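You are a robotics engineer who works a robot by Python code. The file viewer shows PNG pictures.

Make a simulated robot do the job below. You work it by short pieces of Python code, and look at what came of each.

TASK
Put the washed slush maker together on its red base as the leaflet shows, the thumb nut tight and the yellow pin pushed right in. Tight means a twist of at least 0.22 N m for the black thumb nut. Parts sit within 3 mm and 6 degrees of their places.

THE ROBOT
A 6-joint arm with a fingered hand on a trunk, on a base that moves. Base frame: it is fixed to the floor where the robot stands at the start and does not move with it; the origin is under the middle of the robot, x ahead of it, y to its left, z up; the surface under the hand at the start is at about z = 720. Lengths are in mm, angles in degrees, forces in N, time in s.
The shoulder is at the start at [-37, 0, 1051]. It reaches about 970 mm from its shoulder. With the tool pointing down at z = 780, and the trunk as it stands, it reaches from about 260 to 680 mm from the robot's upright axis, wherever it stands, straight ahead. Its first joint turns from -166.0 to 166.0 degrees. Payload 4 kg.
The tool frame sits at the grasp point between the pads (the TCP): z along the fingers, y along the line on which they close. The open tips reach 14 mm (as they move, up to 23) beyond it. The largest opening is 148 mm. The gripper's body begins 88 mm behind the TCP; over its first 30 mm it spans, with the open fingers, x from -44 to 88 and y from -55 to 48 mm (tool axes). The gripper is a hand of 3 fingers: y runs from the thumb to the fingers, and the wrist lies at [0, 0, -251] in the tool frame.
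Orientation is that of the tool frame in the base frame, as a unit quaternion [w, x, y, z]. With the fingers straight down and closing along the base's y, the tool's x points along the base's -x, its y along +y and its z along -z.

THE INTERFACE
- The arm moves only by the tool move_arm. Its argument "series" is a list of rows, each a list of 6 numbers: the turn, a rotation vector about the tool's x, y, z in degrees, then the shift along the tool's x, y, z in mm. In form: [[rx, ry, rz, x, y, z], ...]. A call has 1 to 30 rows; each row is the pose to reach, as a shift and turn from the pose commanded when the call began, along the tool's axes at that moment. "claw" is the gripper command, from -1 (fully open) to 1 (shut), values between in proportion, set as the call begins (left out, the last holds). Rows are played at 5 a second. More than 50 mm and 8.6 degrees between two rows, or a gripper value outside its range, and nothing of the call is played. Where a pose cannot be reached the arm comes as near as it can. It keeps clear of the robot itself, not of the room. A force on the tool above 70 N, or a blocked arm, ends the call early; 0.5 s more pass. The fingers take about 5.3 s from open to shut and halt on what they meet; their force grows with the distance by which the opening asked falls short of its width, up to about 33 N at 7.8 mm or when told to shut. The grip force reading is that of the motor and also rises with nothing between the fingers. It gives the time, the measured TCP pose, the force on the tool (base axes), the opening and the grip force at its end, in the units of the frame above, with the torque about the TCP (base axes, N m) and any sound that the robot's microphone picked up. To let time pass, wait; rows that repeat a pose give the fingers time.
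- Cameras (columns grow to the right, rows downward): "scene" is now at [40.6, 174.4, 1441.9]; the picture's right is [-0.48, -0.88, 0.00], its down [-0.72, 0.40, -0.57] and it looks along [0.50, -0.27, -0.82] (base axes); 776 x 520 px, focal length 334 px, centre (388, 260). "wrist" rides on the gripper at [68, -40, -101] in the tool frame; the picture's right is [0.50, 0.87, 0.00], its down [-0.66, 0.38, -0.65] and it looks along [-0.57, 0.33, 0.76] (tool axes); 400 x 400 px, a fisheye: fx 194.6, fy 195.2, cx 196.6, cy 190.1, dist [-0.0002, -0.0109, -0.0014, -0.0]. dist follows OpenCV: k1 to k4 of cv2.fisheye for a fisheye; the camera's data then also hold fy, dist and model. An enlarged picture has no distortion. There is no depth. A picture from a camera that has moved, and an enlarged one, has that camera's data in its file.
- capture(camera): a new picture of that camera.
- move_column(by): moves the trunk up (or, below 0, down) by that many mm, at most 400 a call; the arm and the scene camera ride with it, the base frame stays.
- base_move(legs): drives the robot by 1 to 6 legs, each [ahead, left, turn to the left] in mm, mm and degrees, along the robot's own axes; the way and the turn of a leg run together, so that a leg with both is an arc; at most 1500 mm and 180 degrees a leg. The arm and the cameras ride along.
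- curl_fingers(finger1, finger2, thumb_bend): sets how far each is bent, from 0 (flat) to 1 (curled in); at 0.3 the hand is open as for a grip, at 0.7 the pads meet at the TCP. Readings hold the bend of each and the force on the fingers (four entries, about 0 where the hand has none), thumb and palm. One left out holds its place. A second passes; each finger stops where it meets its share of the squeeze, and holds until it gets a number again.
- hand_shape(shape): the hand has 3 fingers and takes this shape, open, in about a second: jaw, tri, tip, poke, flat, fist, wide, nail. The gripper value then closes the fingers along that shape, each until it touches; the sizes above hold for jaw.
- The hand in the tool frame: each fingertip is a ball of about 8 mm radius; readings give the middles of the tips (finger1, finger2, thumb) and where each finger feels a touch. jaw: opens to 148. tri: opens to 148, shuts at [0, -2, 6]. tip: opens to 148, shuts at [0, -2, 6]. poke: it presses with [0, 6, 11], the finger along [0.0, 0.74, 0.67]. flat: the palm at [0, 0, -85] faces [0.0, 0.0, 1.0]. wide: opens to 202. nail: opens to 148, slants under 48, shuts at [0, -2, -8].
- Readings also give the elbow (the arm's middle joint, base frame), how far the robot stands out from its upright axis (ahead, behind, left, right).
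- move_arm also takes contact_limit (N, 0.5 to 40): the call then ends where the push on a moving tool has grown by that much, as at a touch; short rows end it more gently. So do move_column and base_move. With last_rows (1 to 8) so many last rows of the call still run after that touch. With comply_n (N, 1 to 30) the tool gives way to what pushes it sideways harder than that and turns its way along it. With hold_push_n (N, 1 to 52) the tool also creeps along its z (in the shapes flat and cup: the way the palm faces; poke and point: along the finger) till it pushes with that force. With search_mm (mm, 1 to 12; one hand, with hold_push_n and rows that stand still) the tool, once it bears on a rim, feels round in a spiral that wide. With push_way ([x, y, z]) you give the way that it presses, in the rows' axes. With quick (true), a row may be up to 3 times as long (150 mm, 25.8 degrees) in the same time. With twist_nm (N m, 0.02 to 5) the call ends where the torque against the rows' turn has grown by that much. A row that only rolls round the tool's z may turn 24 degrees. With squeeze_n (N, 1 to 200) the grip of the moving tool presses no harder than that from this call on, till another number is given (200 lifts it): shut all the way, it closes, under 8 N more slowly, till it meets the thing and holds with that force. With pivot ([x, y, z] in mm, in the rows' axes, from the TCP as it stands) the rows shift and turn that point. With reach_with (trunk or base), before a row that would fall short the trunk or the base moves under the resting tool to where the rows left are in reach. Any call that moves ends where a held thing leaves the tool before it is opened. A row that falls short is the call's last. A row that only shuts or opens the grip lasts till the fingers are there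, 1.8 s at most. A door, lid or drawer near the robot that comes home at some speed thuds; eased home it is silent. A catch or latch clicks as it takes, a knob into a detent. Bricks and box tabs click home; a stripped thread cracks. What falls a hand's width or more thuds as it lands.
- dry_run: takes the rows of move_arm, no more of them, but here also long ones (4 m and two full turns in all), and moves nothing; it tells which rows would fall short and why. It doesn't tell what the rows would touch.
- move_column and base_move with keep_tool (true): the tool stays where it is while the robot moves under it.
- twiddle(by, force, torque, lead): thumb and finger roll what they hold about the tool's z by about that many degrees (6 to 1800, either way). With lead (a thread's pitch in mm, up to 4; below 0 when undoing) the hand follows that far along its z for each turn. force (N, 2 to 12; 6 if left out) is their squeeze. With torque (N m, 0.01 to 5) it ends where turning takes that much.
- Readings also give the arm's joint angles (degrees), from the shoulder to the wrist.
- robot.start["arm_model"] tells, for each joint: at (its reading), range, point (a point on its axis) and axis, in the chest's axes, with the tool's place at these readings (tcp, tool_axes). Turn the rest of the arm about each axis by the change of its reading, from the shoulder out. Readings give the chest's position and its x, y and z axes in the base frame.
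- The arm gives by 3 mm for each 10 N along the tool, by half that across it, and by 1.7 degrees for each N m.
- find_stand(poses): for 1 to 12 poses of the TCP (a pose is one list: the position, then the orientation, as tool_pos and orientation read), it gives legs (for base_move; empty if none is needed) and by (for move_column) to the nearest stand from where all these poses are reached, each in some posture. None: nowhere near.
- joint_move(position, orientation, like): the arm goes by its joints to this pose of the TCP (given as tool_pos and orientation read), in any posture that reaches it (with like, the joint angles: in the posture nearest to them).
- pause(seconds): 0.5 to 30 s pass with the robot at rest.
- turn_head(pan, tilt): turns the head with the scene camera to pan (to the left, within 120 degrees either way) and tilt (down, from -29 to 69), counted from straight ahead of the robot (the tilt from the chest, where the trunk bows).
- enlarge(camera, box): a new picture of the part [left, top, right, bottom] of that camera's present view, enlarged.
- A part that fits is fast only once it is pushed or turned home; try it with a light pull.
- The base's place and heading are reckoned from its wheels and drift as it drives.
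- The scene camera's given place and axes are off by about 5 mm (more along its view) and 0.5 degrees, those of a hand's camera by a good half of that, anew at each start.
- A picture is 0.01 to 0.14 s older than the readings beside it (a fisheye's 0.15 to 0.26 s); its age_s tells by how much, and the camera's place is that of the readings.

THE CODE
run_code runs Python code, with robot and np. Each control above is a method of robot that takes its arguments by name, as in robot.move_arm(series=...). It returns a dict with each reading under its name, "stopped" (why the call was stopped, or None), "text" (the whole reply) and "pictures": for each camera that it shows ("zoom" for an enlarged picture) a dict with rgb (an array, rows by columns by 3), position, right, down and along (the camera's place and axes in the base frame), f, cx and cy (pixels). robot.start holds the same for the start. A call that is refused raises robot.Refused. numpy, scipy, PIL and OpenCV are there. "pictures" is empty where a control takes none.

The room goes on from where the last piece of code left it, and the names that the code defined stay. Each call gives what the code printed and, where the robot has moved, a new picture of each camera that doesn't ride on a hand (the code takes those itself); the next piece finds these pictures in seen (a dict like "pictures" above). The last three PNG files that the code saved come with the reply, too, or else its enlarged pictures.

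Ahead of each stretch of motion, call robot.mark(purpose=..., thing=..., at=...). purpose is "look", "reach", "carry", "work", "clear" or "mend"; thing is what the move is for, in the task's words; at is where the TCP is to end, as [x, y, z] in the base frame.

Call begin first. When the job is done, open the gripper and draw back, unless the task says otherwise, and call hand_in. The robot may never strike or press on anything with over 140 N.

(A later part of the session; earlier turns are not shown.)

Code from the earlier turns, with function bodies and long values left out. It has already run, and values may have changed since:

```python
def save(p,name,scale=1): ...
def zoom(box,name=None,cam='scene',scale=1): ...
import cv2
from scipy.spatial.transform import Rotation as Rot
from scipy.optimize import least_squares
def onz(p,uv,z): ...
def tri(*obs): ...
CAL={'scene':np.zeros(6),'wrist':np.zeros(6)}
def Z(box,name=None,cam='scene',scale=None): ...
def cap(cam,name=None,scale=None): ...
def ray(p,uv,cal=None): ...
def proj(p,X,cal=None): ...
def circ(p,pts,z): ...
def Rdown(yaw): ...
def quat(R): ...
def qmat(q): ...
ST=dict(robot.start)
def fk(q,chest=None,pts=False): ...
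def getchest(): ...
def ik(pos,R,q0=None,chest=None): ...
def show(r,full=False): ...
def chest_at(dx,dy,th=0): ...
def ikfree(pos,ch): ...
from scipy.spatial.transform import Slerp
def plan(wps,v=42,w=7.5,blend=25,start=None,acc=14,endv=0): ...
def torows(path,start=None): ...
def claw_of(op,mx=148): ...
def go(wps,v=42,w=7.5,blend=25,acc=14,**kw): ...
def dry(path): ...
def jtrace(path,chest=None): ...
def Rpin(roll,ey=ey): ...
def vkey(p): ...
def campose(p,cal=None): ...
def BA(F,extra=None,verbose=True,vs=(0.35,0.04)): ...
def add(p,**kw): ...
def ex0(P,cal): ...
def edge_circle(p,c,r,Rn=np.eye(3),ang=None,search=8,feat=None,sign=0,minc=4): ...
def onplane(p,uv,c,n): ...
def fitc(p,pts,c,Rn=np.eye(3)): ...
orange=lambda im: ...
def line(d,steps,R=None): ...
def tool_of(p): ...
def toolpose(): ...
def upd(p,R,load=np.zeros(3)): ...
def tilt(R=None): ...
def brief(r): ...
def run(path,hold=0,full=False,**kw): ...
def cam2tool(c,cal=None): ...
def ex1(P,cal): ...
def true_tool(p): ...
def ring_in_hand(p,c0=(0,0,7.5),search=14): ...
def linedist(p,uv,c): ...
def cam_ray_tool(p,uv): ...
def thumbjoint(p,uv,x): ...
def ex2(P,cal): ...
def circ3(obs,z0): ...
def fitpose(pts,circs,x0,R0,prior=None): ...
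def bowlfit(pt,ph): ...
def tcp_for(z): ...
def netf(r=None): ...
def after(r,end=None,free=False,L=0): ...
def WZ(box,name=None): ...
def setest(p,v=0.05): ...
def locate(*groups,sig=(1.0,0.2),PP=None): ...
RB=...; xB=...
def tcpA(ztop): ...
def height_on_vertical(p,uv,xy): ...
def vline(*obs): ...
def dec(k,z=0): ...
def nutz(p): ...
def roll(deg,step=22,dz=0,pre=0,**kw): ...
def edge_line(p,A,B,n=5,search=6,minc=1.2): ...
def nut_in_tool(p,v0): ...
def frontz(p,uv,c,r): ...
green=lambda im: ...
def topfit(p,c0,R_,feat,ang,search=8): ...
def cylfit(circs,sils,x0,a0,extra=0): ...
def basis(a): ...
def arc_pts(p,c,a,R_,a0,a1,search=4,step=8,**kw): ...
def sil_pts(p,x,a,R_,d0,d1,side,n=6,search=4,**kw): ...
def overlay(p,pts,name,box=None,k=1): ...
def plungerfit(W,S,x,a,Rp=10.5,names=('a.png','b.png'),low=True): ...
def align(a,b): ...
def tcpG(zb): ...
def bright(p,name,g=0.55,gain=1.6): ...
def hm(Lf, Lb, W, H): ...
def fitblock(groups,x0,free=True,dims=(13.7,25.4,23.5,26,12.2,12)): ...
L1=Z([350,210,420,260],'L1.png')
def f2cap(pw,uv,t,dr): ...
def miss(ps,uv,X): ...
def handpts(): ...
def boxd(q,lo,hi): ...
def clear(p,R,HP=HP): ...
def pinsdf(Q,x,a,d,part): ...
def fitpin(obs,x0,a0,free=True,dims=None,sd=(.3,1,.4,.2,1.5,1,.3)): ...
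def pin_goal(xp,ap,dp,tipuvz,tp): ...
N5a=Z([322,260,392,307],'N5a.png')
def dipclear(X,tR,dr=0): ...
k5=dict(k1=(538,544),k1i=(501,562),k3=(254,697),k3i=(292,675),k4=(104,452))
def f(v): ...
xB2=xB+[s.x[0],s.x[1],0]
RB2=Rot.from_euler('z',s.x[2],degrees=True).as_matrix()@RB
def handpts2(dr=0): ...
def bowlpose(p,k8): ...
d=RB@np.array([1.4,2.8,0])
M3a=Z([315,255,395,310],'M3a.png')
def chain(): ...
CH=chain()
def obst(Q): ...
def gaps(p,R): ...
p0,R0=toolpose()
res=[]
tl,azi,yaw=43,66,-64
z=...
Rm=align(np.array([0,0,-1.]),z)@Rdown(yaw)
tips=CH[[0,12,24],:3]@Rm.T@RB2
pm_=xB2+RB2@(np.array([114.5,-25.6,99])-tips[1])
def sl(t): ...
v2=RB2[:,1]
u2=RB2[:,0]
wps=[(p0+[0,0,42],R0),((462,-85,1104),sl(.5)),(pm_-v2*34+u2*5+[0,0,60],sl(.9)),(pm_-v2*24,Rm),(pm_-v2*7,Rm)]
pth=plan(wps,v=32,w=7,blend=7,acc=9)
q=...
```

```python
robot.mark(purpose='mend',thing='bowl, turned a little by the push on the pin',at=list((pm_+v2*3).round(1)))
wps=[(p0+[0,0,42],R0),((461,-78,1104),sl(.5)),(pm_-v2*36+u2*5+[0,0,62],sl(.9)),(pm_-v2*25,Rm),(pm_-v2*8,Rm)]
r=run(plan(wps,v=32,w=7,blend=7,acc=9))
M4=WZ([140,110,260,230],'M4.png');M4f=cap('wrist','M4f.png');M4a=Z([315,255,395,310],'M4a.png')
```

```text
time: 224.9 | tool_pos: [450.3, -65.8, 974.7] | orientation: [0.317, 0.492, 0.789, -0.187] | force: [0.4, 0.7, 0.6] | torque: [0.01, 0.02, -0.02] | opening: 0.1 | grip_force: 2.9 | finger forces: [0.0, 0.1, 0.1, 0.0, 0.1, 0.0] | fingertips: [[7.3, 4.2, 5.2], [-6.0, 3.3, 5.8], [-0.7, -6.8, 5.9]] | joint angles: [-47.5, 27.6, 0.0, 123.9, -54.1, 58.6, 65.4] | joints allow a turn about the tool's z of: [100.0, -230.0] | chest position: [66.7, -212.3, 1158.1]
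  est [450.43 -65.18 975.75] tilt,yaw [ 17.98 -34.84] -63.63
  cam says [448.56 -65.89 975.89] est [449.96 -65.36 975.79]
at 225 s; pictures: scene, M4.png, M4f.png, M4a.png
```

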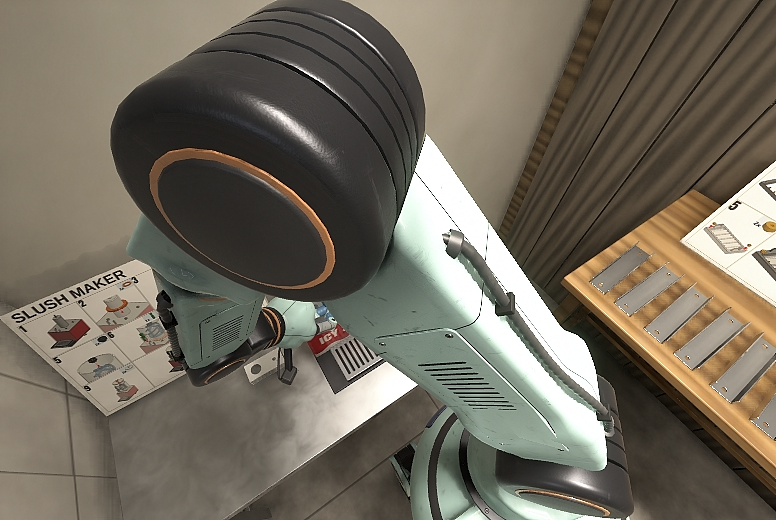

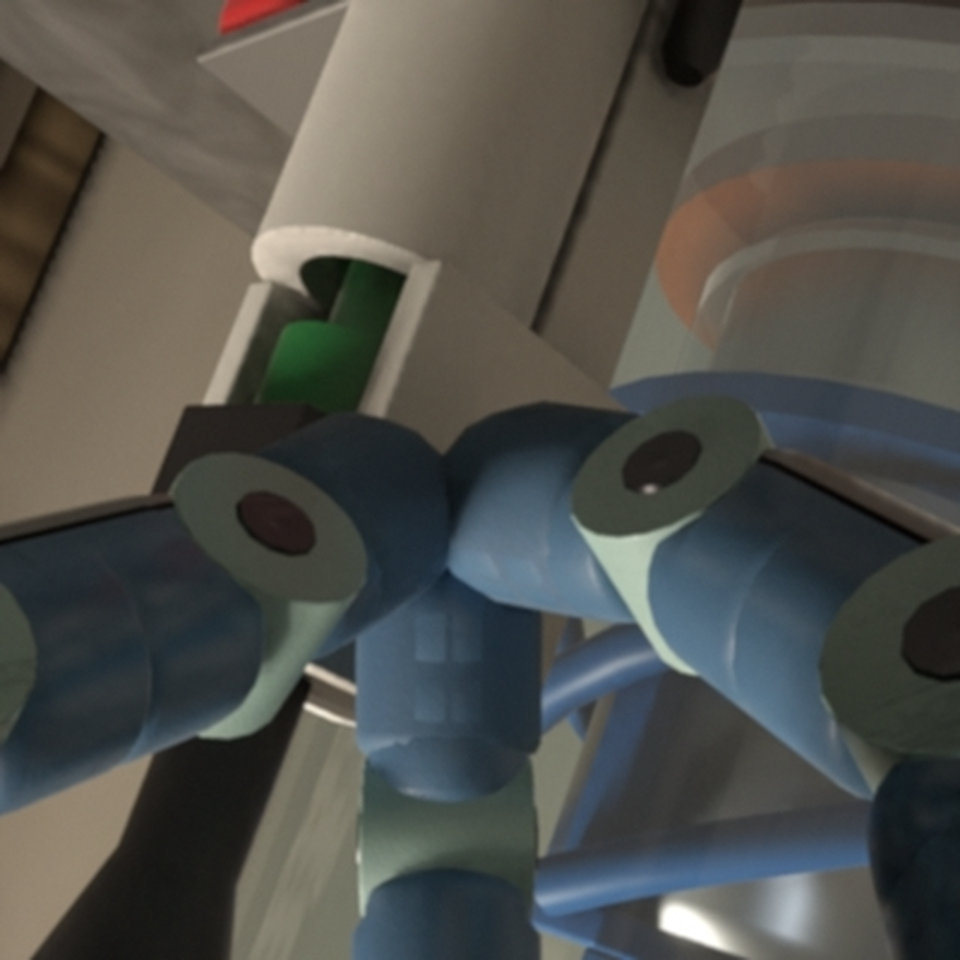

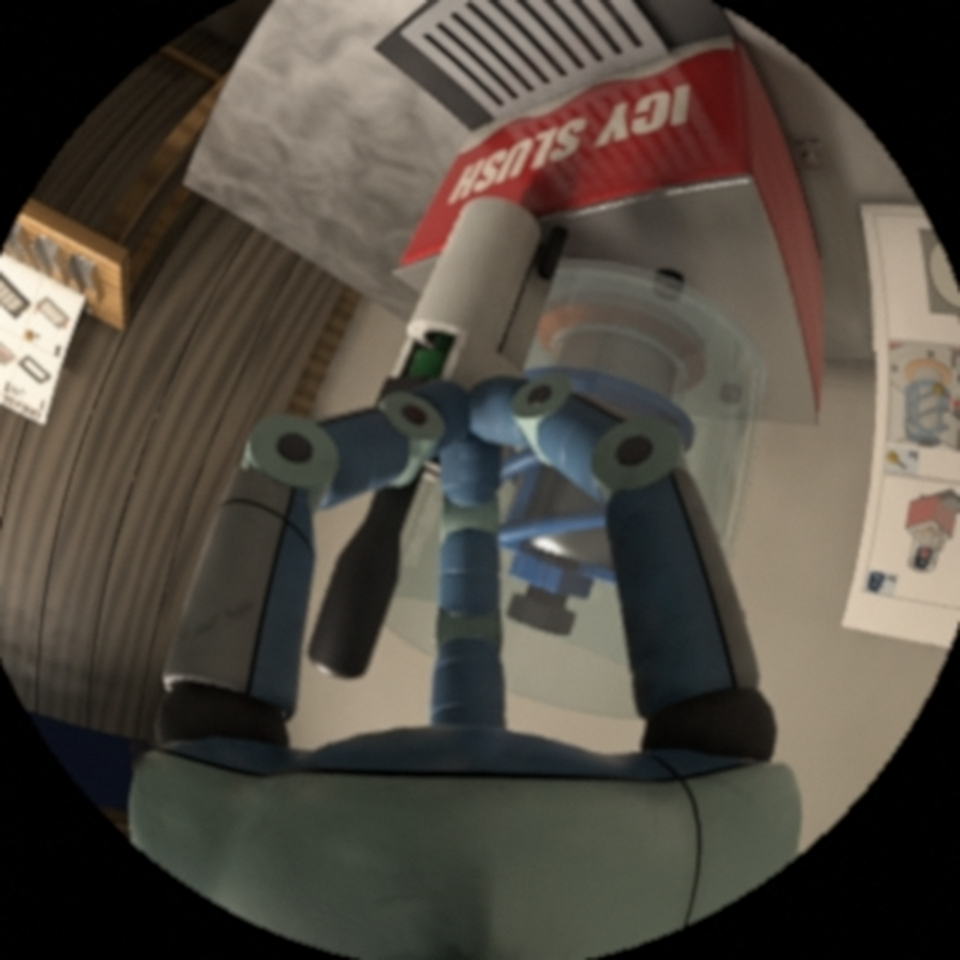

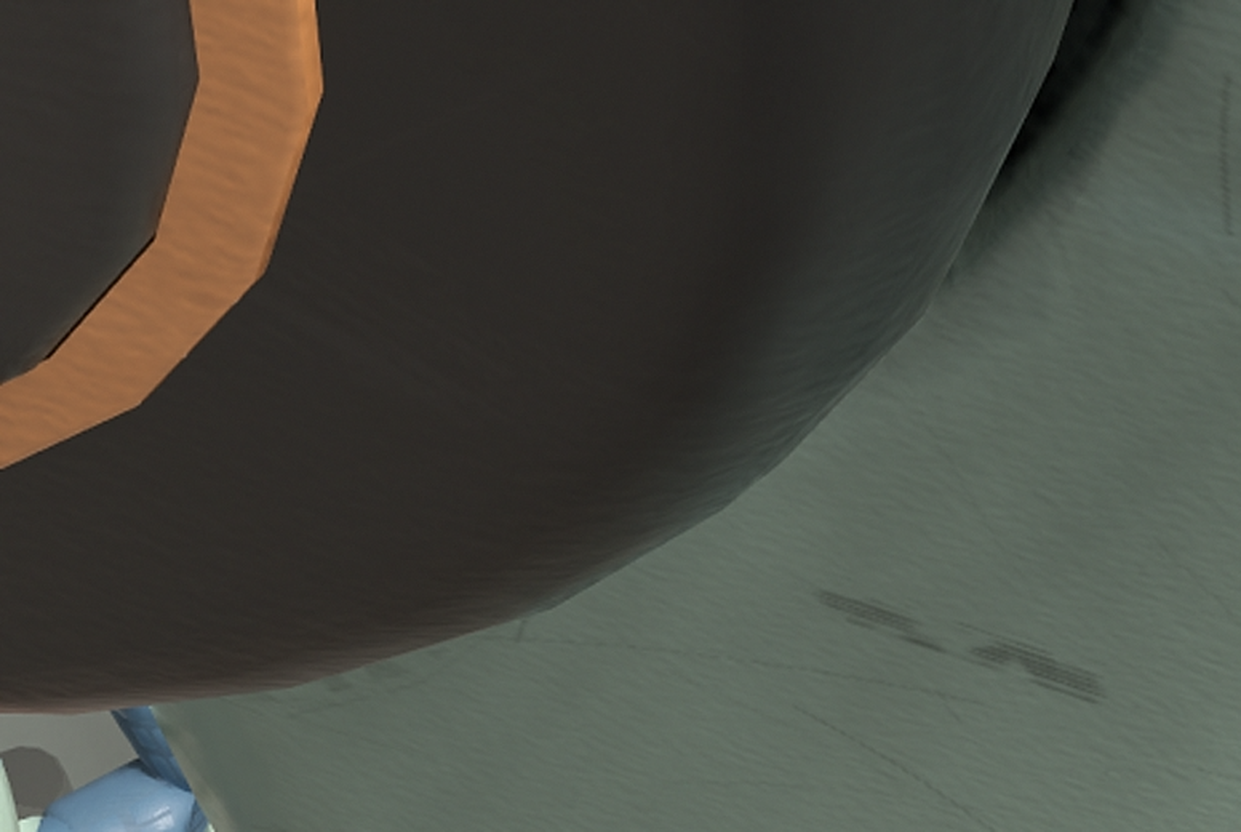

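```python
locate((M4,dict(cFR=(199,62),postL=(686,72))),(M4f,dict(cFL=(750,177),cBL=(818,424),padFL=(668,287),padBL=(731,394))))
tp,tR=true_tool(M4);print(tp,toolpose()[0],gaps(tp,tR))
print((tp-xB2)@RB2+np.array(ST['fingertips'])@tR.T@RB2)
def feat(p,d):
    for k,(uv,u) in d.items(): print(k,RB2.T@(onplane(p,uv,xB2+u2*u,u2)-xB2))
feat(M4,dict(cheek_bot=((441,261),119.0),far_cheek_bot=((249,285),119.3),fb=((305,404),124.6),fb2=((185,406),124.6)))
M4z=WZ([155,75,255,175],'M4z.png')
```

```text
view corr [ 0.8  -0.06  0.65  0.15 -0.1   0.32] sd [0.56 0.58 0.59 0.14 0.13 0.15] px [1.4 1.7 3.1 1.5 2.9 2.6]
[449.26 -65.95 975.23] [449.96 -65.36 975.79] (np.float64(6.26706830493263), np.float64(9.776740717256036))
[[119.27 -42.33  88.81]
 [116.26 -32.56  97.38]
 [126.97 -32.12  93.48]]
cheek_bot [119.   -15.44  59.23]
far_cheek_bot [119.3   20.33  59.17]
fb [124.6   -8.97  79.18]
fb2 [124.6   14.73  78.98]
at 225 s; pictures: M4z.png
```

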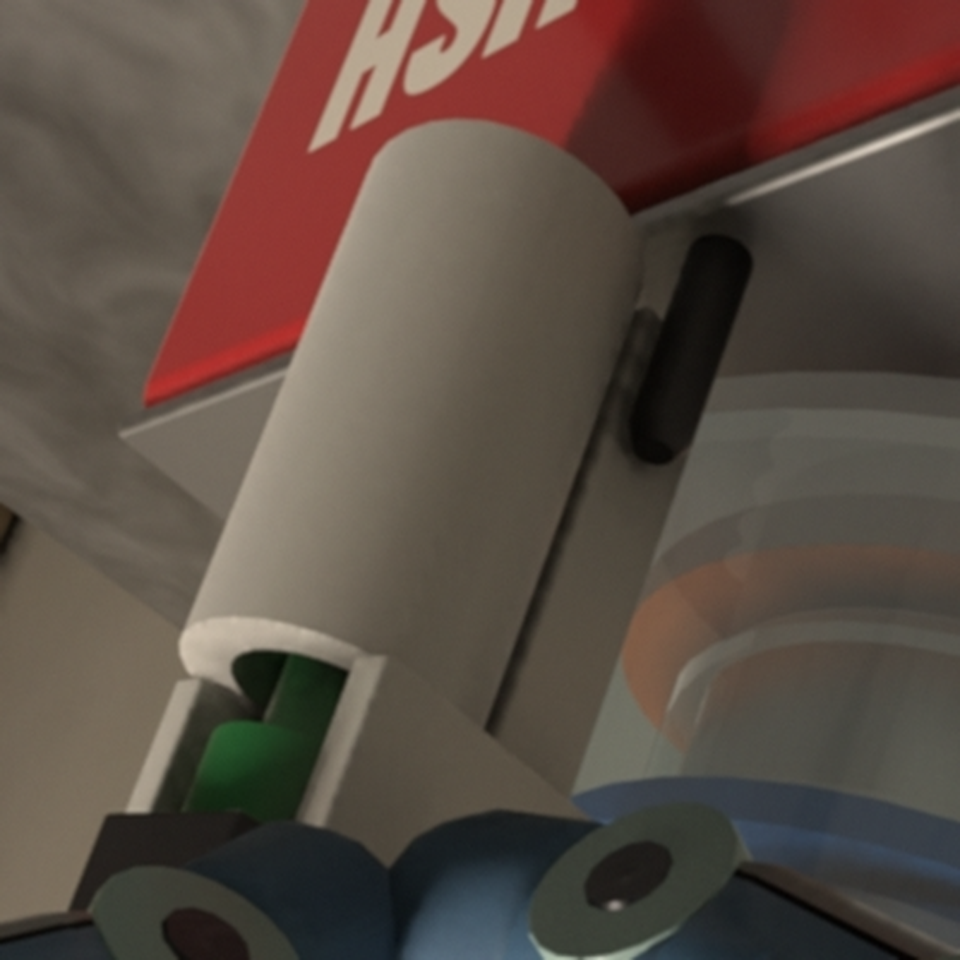

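```python
p0,R0=toolpose()
pth=[(p0+v2*d-u2*2.3*min(d/5,1),R0) for d in (2.5,5,6.5,7.7,8.8)]
r=run(pth,contact_limit=5)
M5=WZ([140,110,260,230],'M5.png');M5f=cap('wrist','M5f.png');M5z=WZ([155,75,255,175],'M5z.png')
```

```text
time: 226.2 | tool_pos: [452.8, -73.3, 975.1] | orientation: [0.317, 0.491, 0.79, -0.186] | force: [-1.5, 2.2, 0.1] | torque: [0.0, 0.0, 0.01] | opening: 0.1 | grip_force: 3.4 | finger forces: [0.0, 0.0, 0.0, 0.0, 0.1, 0.1] | fingertips: [[7.3, 4.2, 5.2], [-6.0, 3.3, 5.8], [-0.7, -6.8, 5.9]] | joint angles: [-46.4, 27.2, 0.0, 124.7, -55.1, 57.9, 65.4] | joints allow a turn about the tool's z of: [100.0, -230.0] | chest position: [66.5, -212.4, 1158.1]
  est [452.82 -73.97 975.6 ] tilt,yaw [ 18.07 -34.78] -63.54
  cam says [452.64 -73.06 975.  ] est [452.84 -73.89 975.45]
at 226 s; pictures: scene, M5.png, M5f.png, M5z.png
```

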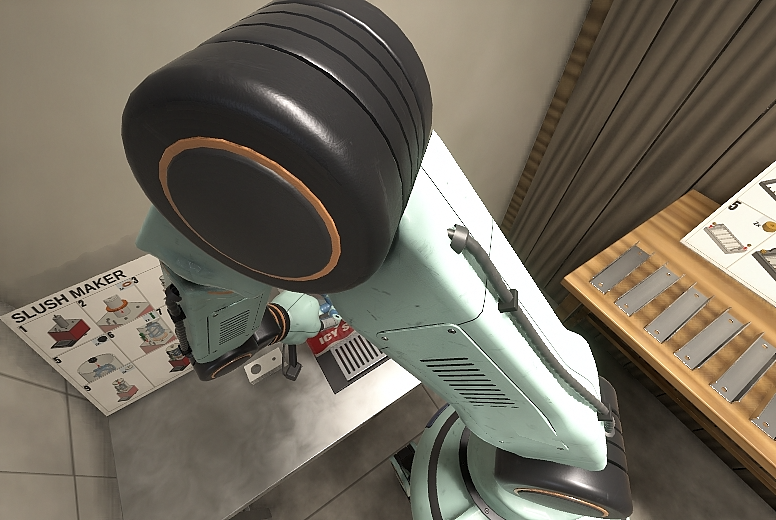

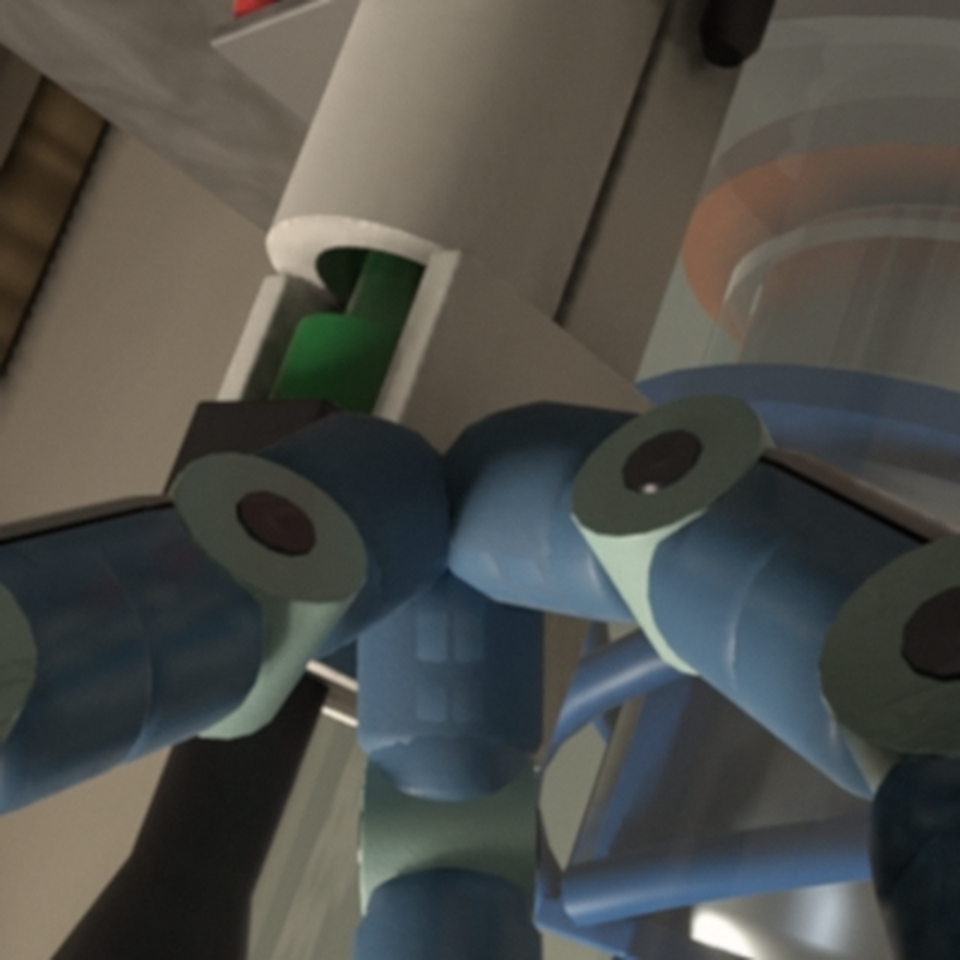

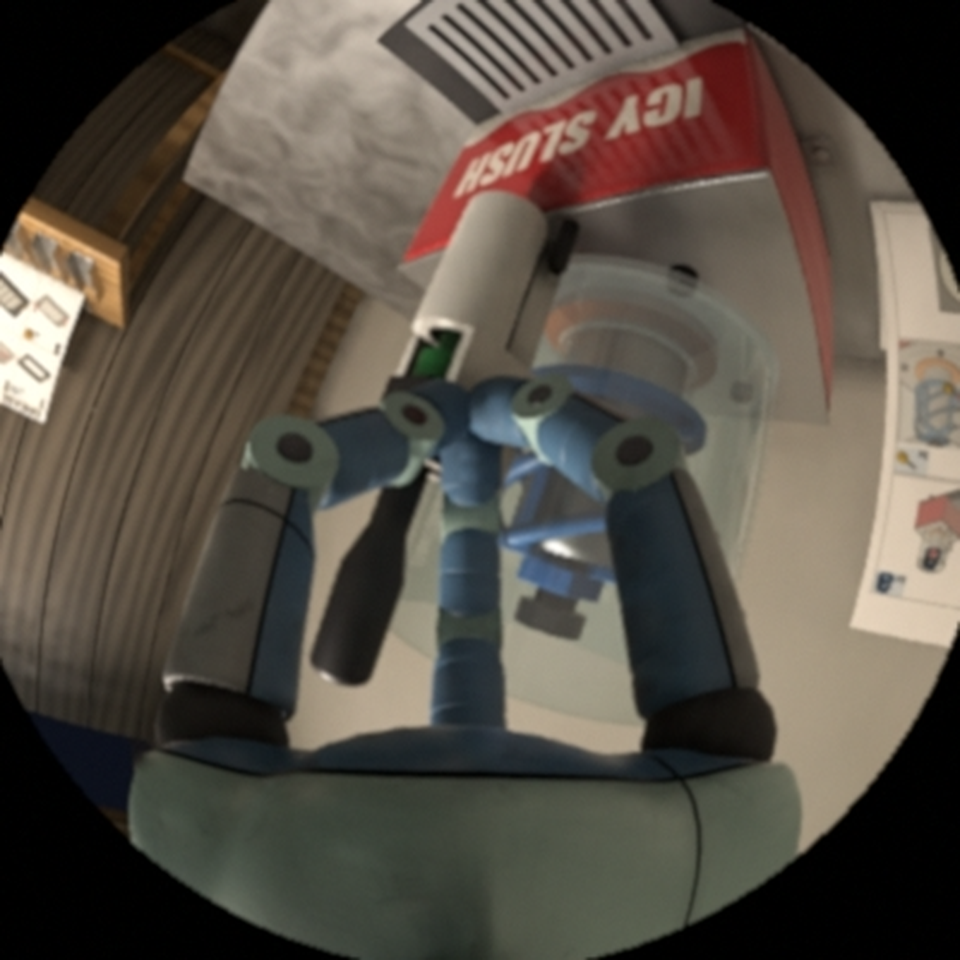

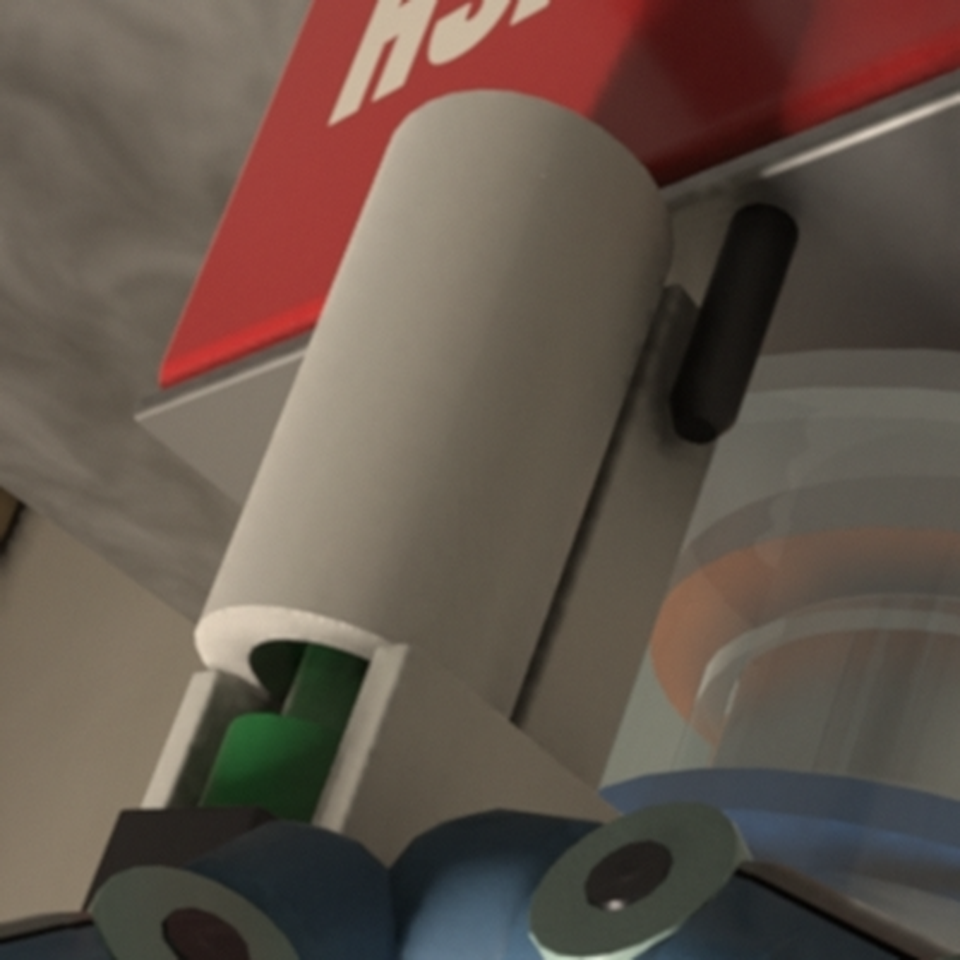

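```python
locate((M5,dict(cFR=(211,44),postL=(724,55))),(M5f,dict(cFL=(769,170),cBL=(829,423),padFL=(682,286),padBL=(741,393))))
tp,tR=true_tool(M5);print(tp,toolpose()[0])
print((tp-xB2)@RB2+np.array(ST['fingertips'])@tR.T@RB2)
feat(M5,dict(cheek_bot=((461,251),119.0),far_cheek_bot=((264,277),119.3),fb=((325,400),124.6),fb2=((198,402),124.6)))
```

```text
view corr [ 0.23 -0.67 -0.12 -0.04 -0.2   0.24] sd [0.54 0.6  0.56 0.14 0.13 0.14] px [1.1 4.2 3.7 0.9 1.1 3.9]
[452.24 -73.2  974.54] [452.84 -73.89 975.45]
[[116.69 -34.91  88.09]
 [113.67 -25.17  96.69]
 [124.38 -24.7   92.8 ]]
cheek_bot [119.   -13.98  59.57]
far_cheek_bot [119.3   20.66  59.73]
fb [124.6   -8.55  79.58]
fb2 [124.6   15.07  79.42]
at 226 s; pictures: none, as the robot has not moved
```

```python
def track(pa,pb,uva,uvb,w=21):
    ga=cv2.cvtColor(pa['rgb'],cv2.COLOR_RGB2GRAY);gb=cv2.cvtColor(pb['rgb'],cv2.COLOR_RGB2GRAY)
    gb=np.clip(gb*(ga.mean()/gb.mean()),0,255).astype(np.uint8)
    a=(np.array([uva],np.float32)/pa['s']-.5).astype(np.float32);b=(np.array([uvb],np.float32)/pb['s']-.5).astype(np.float32)
    b,st,_=cv2.calcOpticalFlowPyrLK(ga,gb,a,b,winSize=(w,w),maxLevel=0,flags=cv2.OPTFLOW_USE_INITIAL_FLOW,minEigThreshold=1e-6)
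    return (b[0]+.5)*pb['s']
def pl(p,uv,u=None,v=None,z=None):
    if u is not None: return onplane(p,uv,xB2+u2*u,u2)
    if v is not None: return onplane(p,uv,xB2+v2*v,v2)
    return onz(p,uv,z)
T=[(M4z,M5z,(385,656),(408,645),dict(u=119.5)),(M4z,M5z,(177,682),(195,673),dict(u=119.5)),(M4z,M5z,(105,816),(121,810),dict(u=125)),(M4z,M5z,(487,731),(513,722),dict(v=-17.6)),(M4z,M5z,(183,630),(198,619),dict(u=125)),(M4z,M5z,(385,145),(404,117),dict(u=126)),(M4z,M5z,(648,309),(678,285),dict(v=-10)),(M4f,M5f,(309,657),(311,663),dict(u=121)),(M4f,M5f,(360,676),(366,684),dict(u=104))]
Bs=[(M4z,M5z,(146,406),(162,387),dict(z=864)),(M4z,M5z,(118,434),(134,416),dict(z=869)),(M4z,M5z,(309,152),(329,125),dict(u=99)),(M4z,M5z,(655,462),(698,441),dict(z=895)),(M4z,M5z,(735,240),(782,208),dict(z=869.5)),(M4f,M5f,(750,177),(769,170),dict(z=869)),(M4f,M5f,(669,276),(683,272),dict(z=871)),(M4f,M5f,(683,88),(697,79),dict(u=101)),(M4f,M5f,(645,105),(657,96),dict(u=101)),(M4f,M5f,(572,632),(583,637),dict(z=1035)),(M4f,M5f,(376,48),(380,39),dict(z=725))]
for nm,S in (('tap',T),('base',Bs)):
    D=[(pb,pl(pa,ua,**k),track(pa,pb,ua,ub,21 if pa is M4z else 9),ub) for pa,pb,ua,ub,k in S]
    f=lambda v:np.concatenate([(proj(pb,X+RB2@v)-uv)/pb['s'] for pb,X,uv,_ in D])
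    s=least_squares(f,np.zeros(3),loss='soft_l1',f_scale=.3);print(nm,s.x,np.abs(s.fun).mean(),[np.round(uv-ub,0).tolist() for _,_,uv,ub in D])
```

```text
tap [-1.06  2.43 -0.26] 0.7253218091056636 [[-1.0, -0.0], [-1.0, 1.0], [-1.0, 1.0], [-1.0, 0.0], [1.0, 2.0], [2.0, 0.0], [8.0, 8.0], [-1.0, -1.0], [-2.0, -1.0]]
base [-0.42  0.55 -0.49] 0.27698694451971 [[-1.0, 1.0], [-1.0, 1.0], [0.0, -0.0], [-5.0, -1.0], [-2.0, 1.0], [-1.0, 1.0], [-2.0, -1.0], [-2.0, 3.0], [-0.0, 1.0], [-2.0, -1.0], [-1.0, 1.0]]
at 226 s; pictures: none, as the robot has not moved
```

```python
p0,R0=toolpose()
r=run([(p0+(v2*1.3+u2*1.0)*t,R0) for t in (.5,1)],contact_limit=5)
p0,R0=toolpose()
# lid geometry from the earlier pictures
kt=np.array([735.9,-343.25,755.5])
print('knob top rim',circ(L1,[(533,308),(560,262),(622,238),(685,260),(713,308)],754.5))
print('knob lower edge',[ (z,circ(L1,[(534,350),(560,392),(622,413),(685,392),(713,350)],z)[0]) for z in (741,743,745)])
print('lid top edge',[ (z,circ(L1,[(172,405),(230,250),(400,112),(625,64),(860,116),(1020,250),(1081,410)],z)[0]) for z in (728,730,732,734)])
print('lid lower edge',[ (z,circ(L1,[(235,615),(360,723),(500,776),(630,789),(780,768),(920,700),(1035,580)],z)[0]) for z in (724,726,728,730)])
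print('neck base',[ (z,circ(L1,[(567,410),(590,436),(625,445),(660,436),(683,410)],z)[0]) for z in (730,732,734)])
for yaw in (-90,-60,-30):
    Rl=Rdown(yaw);q,e=ik(np.array([736,-343,752.]),Rl);print(yaw,q.round(0),e,clear(np.array([736,-343,752.]),Rl,handpts2(25)))
print(fk(q,pts=True)[2].round(0))
```

```text
time: 227.0 | tool_pos: [452.6, -74.6, 976.7] | orientation: [0.318, 0.491, 0.789, -0.187] | force: [-1.4, 1.8, 0.4] | torque: [-0.01, -0.03, -0.04] | opening: 0.1 | grip_force: 3.2 | finger forces: [0.0, 0.1, 0.0, 0.0, 0.1, 0.0] | fingertips: [[7.3, 4.2, 5.2], [-6.0, 3.3, 5.8], [-0.7, -6.8, 5.9]] | joint angles: [-46.3, 27.0, 0.0, 124.9, -55.1, 57.9, 65.4] | joints allow a turn about the tool's z of: [100.0, -230.0] | chest position: [66.5, -212.3, 1158.1]
  est [452.09 -75.21 975.62] tilt,yaw [ 18.12 -34.77] -63.5
knob top rim (array([ 737.46, -342.6 ,   16.74]), np.float64(0.427375632120242))
knob lower edge [(741, array([ 740.04, -343.84,   16.99])), (743, array([ 738.56, -343.09,   16.95])), (745, array([ 737.07, -342.34,   16.91]))]
lid top edge [(728, array([ 736.63, -341.93,   86.4 ])), (730, array([ 735.17, -341.19,   86.19])), (732, array([ 733.72, -340.46,   85.98])), (734, array([ 732.27, -339.72,   85.77]))]
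lid lower edge [(724, array([ 734.89, -341.33,   85.78])), (726, array([ 733.44, -340.6 ,   85.58])), (728, array([ 732.  , -339.87,   85.37])), (730, array([ 730.56, -339.14,   85.16]))]
neck base [(730, array([ 735.91, -341.85,   11.41])), (732, array([ 734.45, -341.12,   11.38])), (734, array([ 733.  , -340.38,   11.35]))]
-90 [ 12.  71.   0.  56.   1.  47. -12.] 2.668219501591091e-13 (np.float64(48.5), 'base', 21)
-60 [  15.   68.    0.   66. -164.  -39.  123.] 49.828281780915724 (np.float64(77.2), 'base', 21)
-30 [  15.   68.    0.   66. -164.  -39.   93.] 49.825400004536725 (np.float64(88.1), 'base', 3)
[[  81. -212.  989.]
 [  96. -212. 1155.]
 [ 200. -239. 1189.]
 [ 454. -304. 1230.]
 [ 552. -332. 1173.]
 [ 702. -375.  997.]
 [ 709. -366.  928.]]
at 227 s; pictures: scene
```

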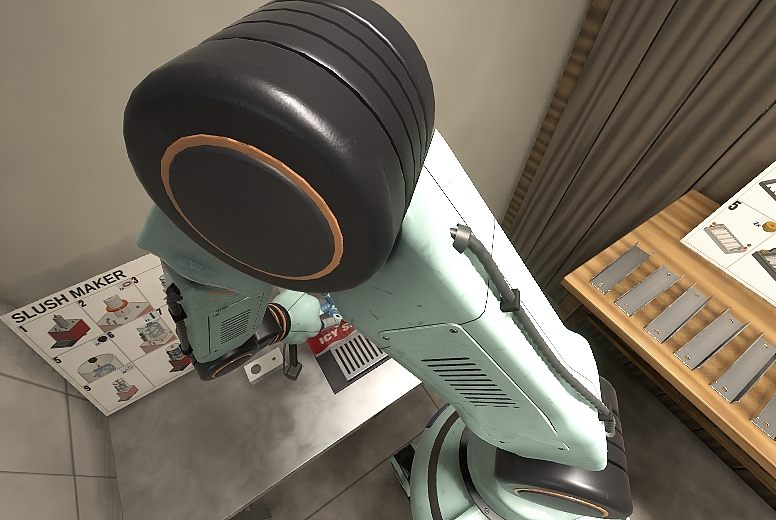

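```python
CH0=chain()
def gaps_open(p,R,dr):
    global CH
    CH=CH0.copy();rr=np.linalg.norm(CH[:36,:2],axis=1);k=np.interp(CH[:36,2],[-92,-38,-7.5],[0,.7,1]);CH[:36,:2]*=((rr+k*dr)/rr)[:,None]
    g=min(gaps(p,R));CH=CH0;return g
Rl=Rdown(-75);lc=np.array([734,-340.6,0])
def sl(t): return Slerp([0,1],Rot.from_matrix([R0,Rl]))(t).as_matrix()
wps=[(p0-v2*34+u2*24+[0,0,22],R0),((428,-42,1075),sl(.25)),((450,-95,1120),sl(.6)),((560,-250,1095),Rl),(lc+[0,0,900],Rl),(lc+[0,0,788],Rl)]
pth=plan(wps,v=44,w=7.5,blend=10,acc=10);print(len(pth))
q=np.array(ST['joint angles'])
for i,(p,R) in enumerate(pth):
    q,e=ik(p,R,q);print(p.round(0),round(gaps_open(p,R,min(27,25*(.2*i+.4))),1),q.round(0),round(e,1))
print(fk(q,pts=True)[2].round(0))
```

```text
23
[447. -69. 980.] 1.4 [-47.  26.   0. 125. -54.  59.  65.] 0.0
[436. -55. 989.] 17.5 [-50.  26.   0. 124. -52.  60.  65.] 0.0
[ 427.  -43. 1010.] 27.6 [-52.  22.   0. 123. -48.  62.  62.] 0.0
[ 427.  -42. 1048.] 25.8 [-50.  15.   0. 123. -42.  63.  54.] 0.0
[ 432.  -52. 1083.] 27.7 [-45.   8.   0. 122. -36.  63.  45.] 0.0
[ 442.  -76. 1104.] 37.9 [-38.   3.   0. 121. -30.  60.  34.] 0.0
[ 457. -105. 1118.] 36.5 [-29.  -0.   0. 120. -22.  59.  22.] 0.0
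[ 481. -139. 1113.] 31.7 [-20.   1.   0. 119. -17.  56.  11.] 0.0
[ 505. -172. 1108.] 42.8 [-11.   3.   0. 116. -12.  54.   1.] 0.0
[ 529. -206. 1102.] 39.1 [ -3.   7.   0. 112.  -6.  55.  -9.] 0.0
[ 553. -239. 1096.] 41.2 [  3.  11.   0. 106.  -1.  57. -18.] 0.0
[ 579. -260. 1073.] 33.8 [  6.  17.   0. 102.   1.  56. -21.] 0.0
[ 605. -274. 1044.] 37.7 [  7.  23.   0.  98.   1.  54. -23.] 0.0
[ 632. -287. 1015.] 54.3 [  8.  29.   0.  93.   1.  53. -24.] 0.0
[ 658. -301.  985.] 49.2 [  9.  35.   0.  87.   1.  53. -25.] 0.0
[ 684. -315.  956.] 54.6 [ 10.  41.   0.  81.   1.  53. -26.] 0.0
[ 710. -328.  927.] 75.0 [ 11.  48.   0.  73.   1.  54. -26.] 0.0
[ 733. -340.  894.] 95.5 [ 12.  55.   0.  65.   1.  55. -27.] 0.0
[ 734. -341.  859.] 96.5 [ 12.  58.   0.  64.   1.  53. -27.] 0.0
[ 734. -341.  830.] 81.2 [ 12.  61.   0.  63.   1.  51. -27.] 0.0
[ 734. -341.  809.] 69.2 [ 11.  64.   0.  62.   1.  50. -27.] 0.0
[ 734. -341.  795.] 63.1 [ 11.  65.   0.  61.   1.  49. -27.] 0.0
[ 734. -341.  788.] 60.8 [ 11.  66.   0.  60.   1.  48. -27.] 0.0
[[  81. -212.  989.]
 [  96. -212. 1155.]
 [ 201. -232. 1191.]
 [ 456. -282. 1240.]
 [ 562. -304. 1195.]
 [ 734. -341. 1039.]
 [ 734. -341.  969.]]
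at 227 s; pictures: none, as the robot has not moved
```

```python
robot.mark(purpose='clear',thing='bowl',at=list((p0-v2*18+u2*10+[0,0,8]).round(1)))
r=run(plan([(p0-v2*18+u2*10+[0,0,8],R0)],v=14,acc=9,endv=8))
robot.mark(purpose='reach',thing='white lid',at=[734,-340.6,759])
wps=[(p0-v2*34+u2*24+[0,0,32],R0)]+wps[1:-1]+[(lc+[0,0,790],Rl)]
r=run(plan(wps,v=44,w=7.5,blend=10,acc=11),claw=claw_of(50,202))
D1=WZ([125,95,265,235],'D1.png');D1f=cap('wrist','D1f.png');D1a=Z([315,255,395,310],'D1a.png');D1s=Z([345,195,425,260],'D1s.png')
```

```text
time: 227.9 | tool_pos: [441.2, -57.3, 985.5] | orientation: [0.318, 0.491, 0.789, -0.187] | force: [-0.1, 0.0, 0.4] | torque: [0.01, 0.01, 0.02] | opening: 0.2 | grip_force: 2.9 | finger forces: [0.1, 0.0, 0.0, 0.0, 0.1, 0.1] | fingertips: [[7.3, 4.2, 5.2], [-6.0, 3.3, 5.8], [0.2, -7.1, 5.6]] | joint angles: [-49.2, 26.4, 0.0, 123.9, -52.4, 60.0, 64.9] | joints allow a turn about the tool's z of: [100.0, -230.0] | chest position: [66.7, -212.5, 1158.1]
  est [441.15 -57.68 983.94] tilt,yaw [ 18.14 -34.77] -63.48
time: 232.5 | tool_pos: [733.1, -341.6, 788.1] | orientation: [0.0, 0.609, 0.793, -0.003] | force: [-0.1, 1.1, -0.4] | torque: [0.01, -0.02, 0.01] | opening: 51.2 | grip_force: 0.1 | finger forces: [0.0, 0.0, 0.1, 0.0, 0.0, 0.0] | fingertips: [[29.0, 15.6, 6.2], [-27.7, 17.1, 6.1], [-0.1, -32.9, 6.4]] | joint angles: [11.3, 65.9, 0.0, 60.5, 1.0, 48.4, -26.6] | joints allow a turn about the tool's z of: [200.0, -140.0] | chest position: [66.7, -212.5, 1158.1]
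  est [ 733.59 -341.05  789.14] tilt,yaw [-0.06 -0.08] -75.01
  cam says [ 732.73 -341.5   787.87] est [ 733.32 -341.19  788.74]
at 233 s; pictures: scene, D1f.png, D1a.png, D1s.png
```

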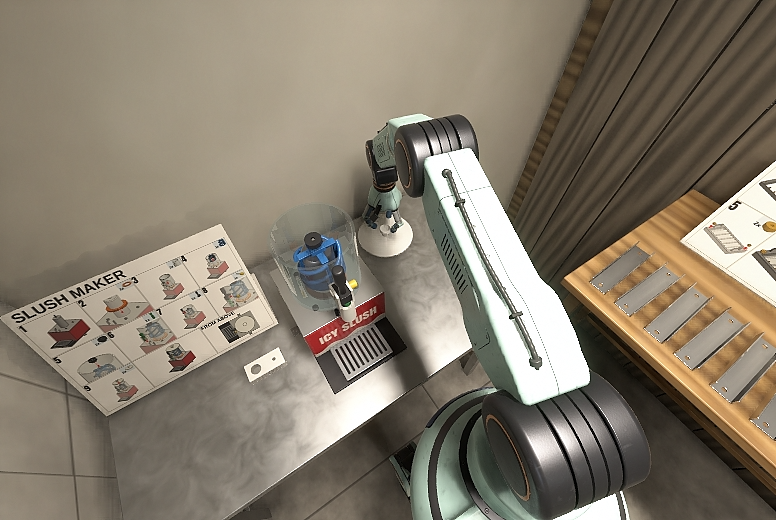

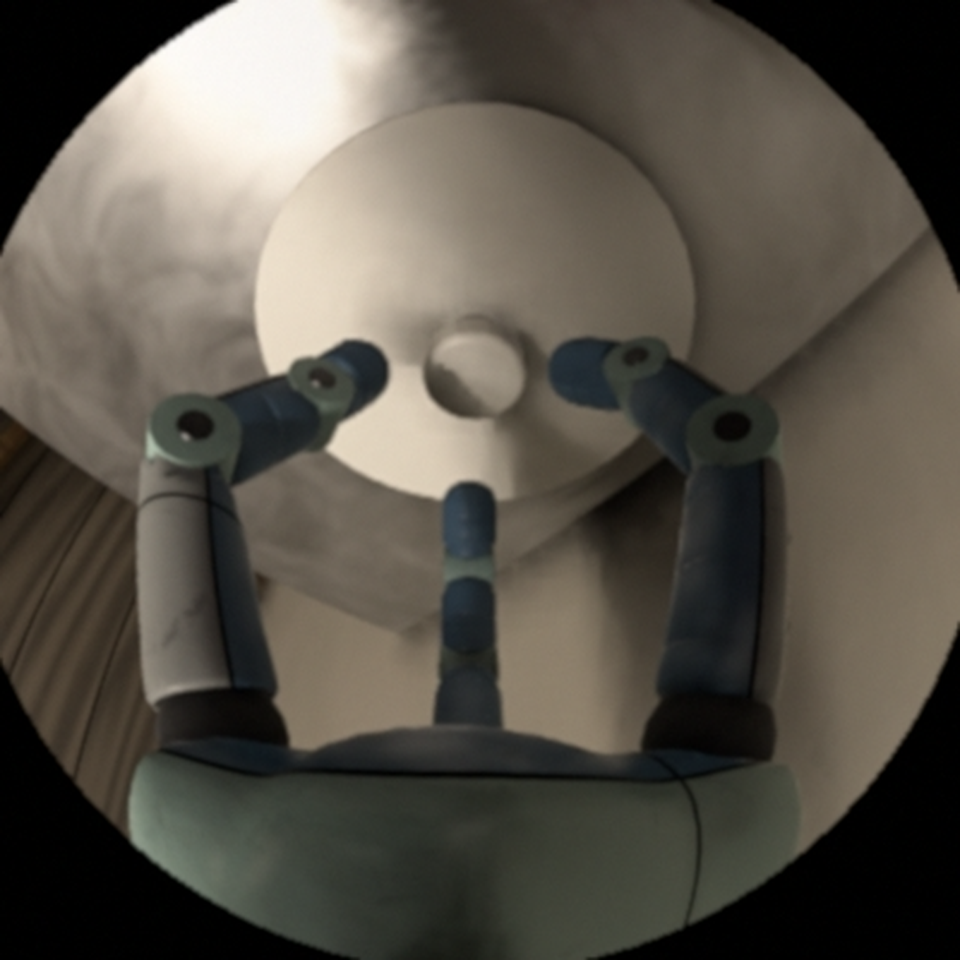

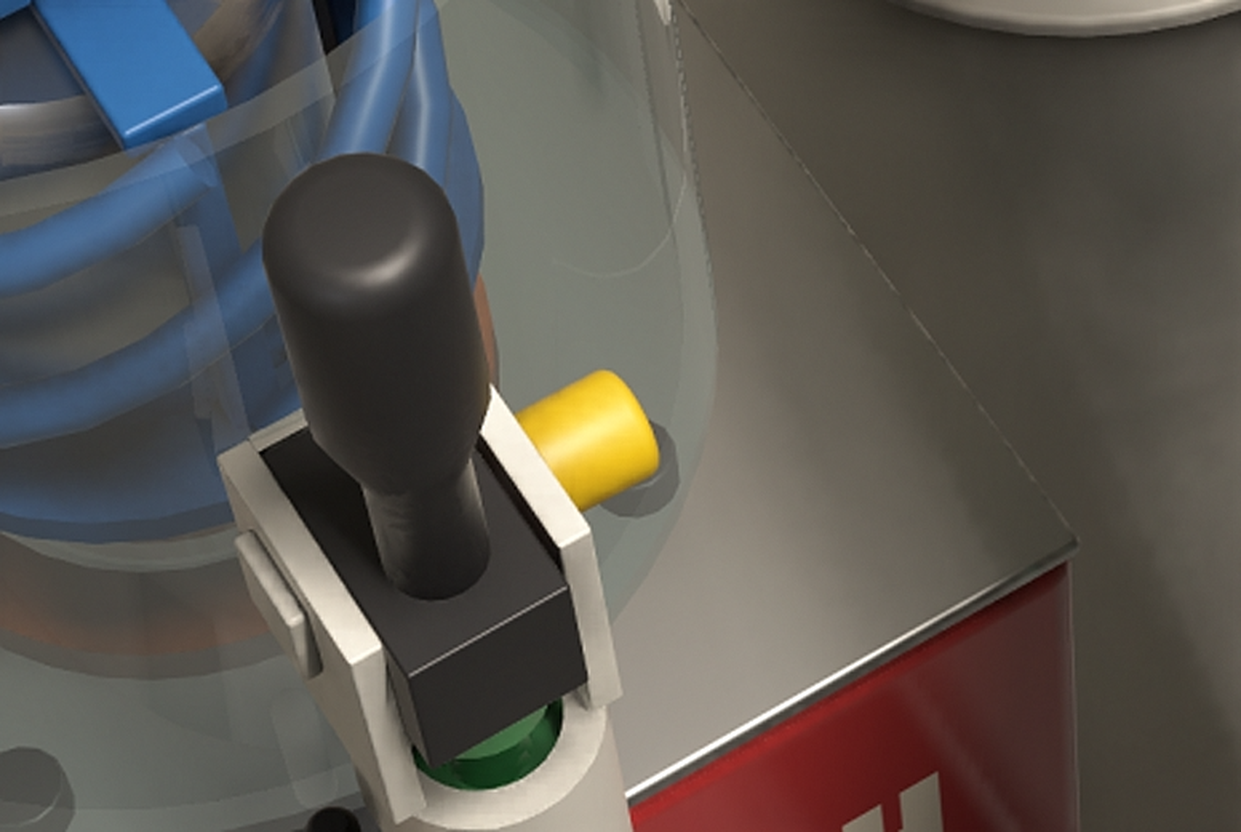

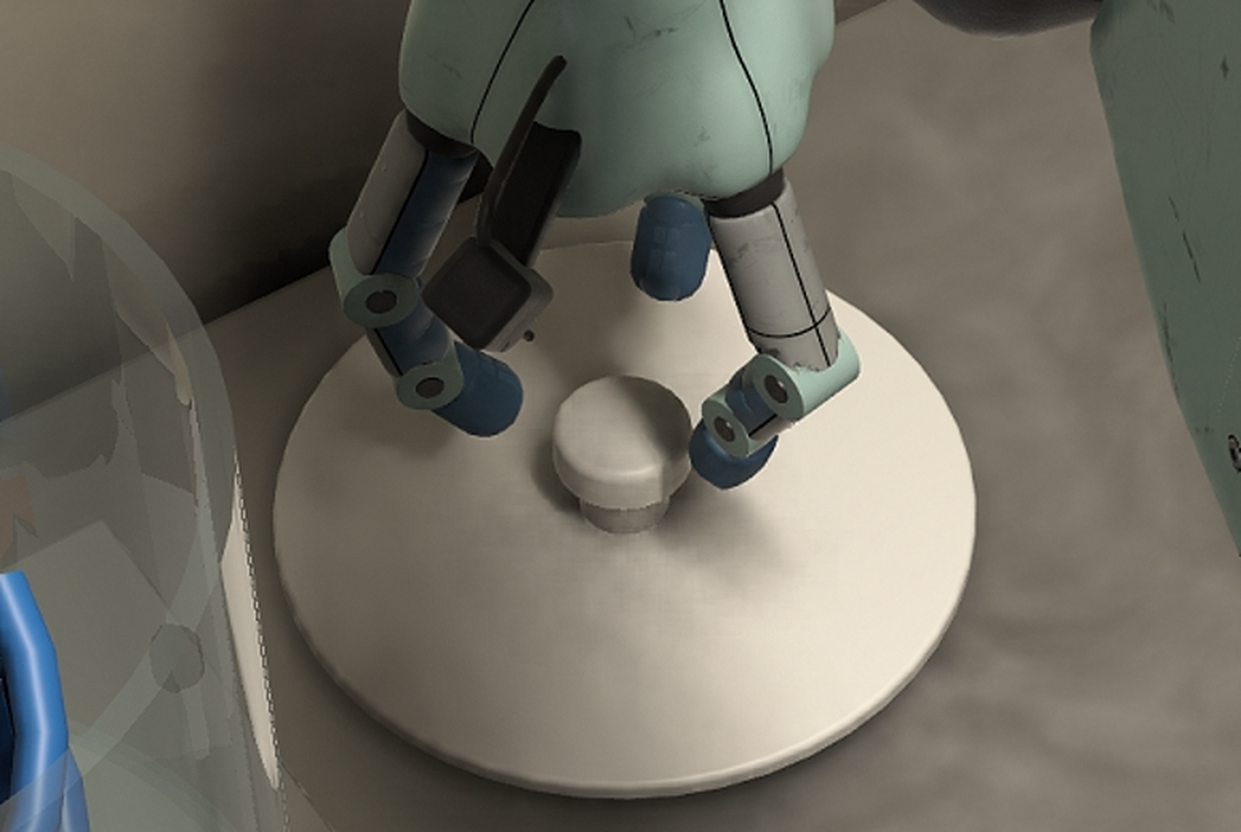

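```python
CAL['views'][vkey(D1a)]=np.zeros(6);locate((D1a,dict(cFR=(1080,545),padFR=(635,456))))
k9=dict(k1=(591,529),k1i=(558,547),k3=(348,663),k3i=(382,645),k4=(218,458))
bowlpose(D1a,k9)
def bowlfit(p,k9):
    B=np.array([onz(p,k9[k],982.9) for k in k9]);A=np.array([onz(N5a,k5[k],982.9) for k in k9])
    def f(v):
        Rz=Rot.from_euler('z',v[2],degrees=True).as_matrix();return np.r_[((A-xB)@Rz.T+xB+[v[0],v[1],0]-B)[:,:2].ravel(),v[:2]*.1]
    s=least_squares(f,[0,0,0]);print(s.x,s.fun.round(2))
    return xB+[s.x[0],s.x[1],0],Rot.from_euler('z',s.x[2],degrees=True).as_matrix()@RB
xB3,RB3=bowlfit(D1a,k9);print(xB3)
h3=xB3+RB3@np.array([99.6,17.6,92.25])
print('head back edge',RB3.T@(onplane(D1a,(647,418),h3+RB3@np.array([3.7,0,6.4]),RB3@np.array([.5,0,.866]))-xB3))
D1r=Z([255,190,395,340])
pts=edge_circle(D1r,np.array([xB3[0],xB3[1],1047.]),84.7,ang=np.arange(-100,70,5),search=4,minc=.6);print('rim',circ(D1r,pts,1047))
pts=edge_circle(D1r,np.array([xB3[0],xB3[1],1047.]),79.7,ang=np.arange(0,360,5),search=3,minc=.6);print('rim in',circ(D1r,pts,1047))
pts=edge_circle(D1s,np.array([734,-340.6,731.]),86,ang=list(range(-125,-70,4))+list(range(30,75,4)),search=6,minc=1);cs=circ(D1s,pts,731);print('lid scene',cs)
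for z in (728,730,732,734):
    c=circ(D1f,[(254,300),(300,178),(390,118),(478,101),(570,121),(660,196),(696,300),(690,355),(330,447),(400,488),(540,492),(610,461)],z)[0]
    pts=edge_circle(D1f,np.array([c[0],c[1],z]),c[2],ang=list(range(45,230,4))+list(range(275,300,4))+list(range(330,360,4)),search=2,minc=1)
    print(z,circ(D1f,pts,z))
print(true_tool(D1f)[0],toolpose()[0]);save(D1,'D1.png',D1['s'])
```

```text
view corr [-0.14 -0.04  0.04  0.03 -0.08 -0.04] sd [0.95 0.94 0.98 0.07 0.07 0.17] px [0.5 0.5]
shift of the bracket from its first place (u,v) [[-1.19, 1.84], [-0.94, 1.49], [-0.76, 1.51], [-0.56, 1.63], [-0.35, 1.04]]
[0.78 0.36 0.92] [-0.11  0.21  0.09 -0.12 -0.22 -0.13  0.05  0.01  0.18  0.01  0.08  0.04]
[575.08 -98.72 878.17]
head back edge [105.02  33.89  97.66]
rim (array([575.31, -99.16,  84.49]), np.float64(1.3479577386457606))
rim in (array([575.06, -98.91,  79.57]), np.float64(1.26035774647697))
lid scene (array([ 733.36, -340.73,   86.63]), np.float64(0.17520805911038906))
728 (array([ 733.18, -341.65,   87.57]), np.float64(1.0923192116200227))
730 (array([ 732.48, -340.93,   86.47]), np.float64(1.0786815315684493))
732 (array([ 731.78, -340.22,   85.38]), np.float64(1.0650438515476282))
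734 (array([ 731.07, -339.51,   84.29]), np.float64(1.0514061714280132))
[ 732.73 -341.5   787.87] [ 733.32 -341.19  788.74]
at 233 s; pictures: D1.png
```

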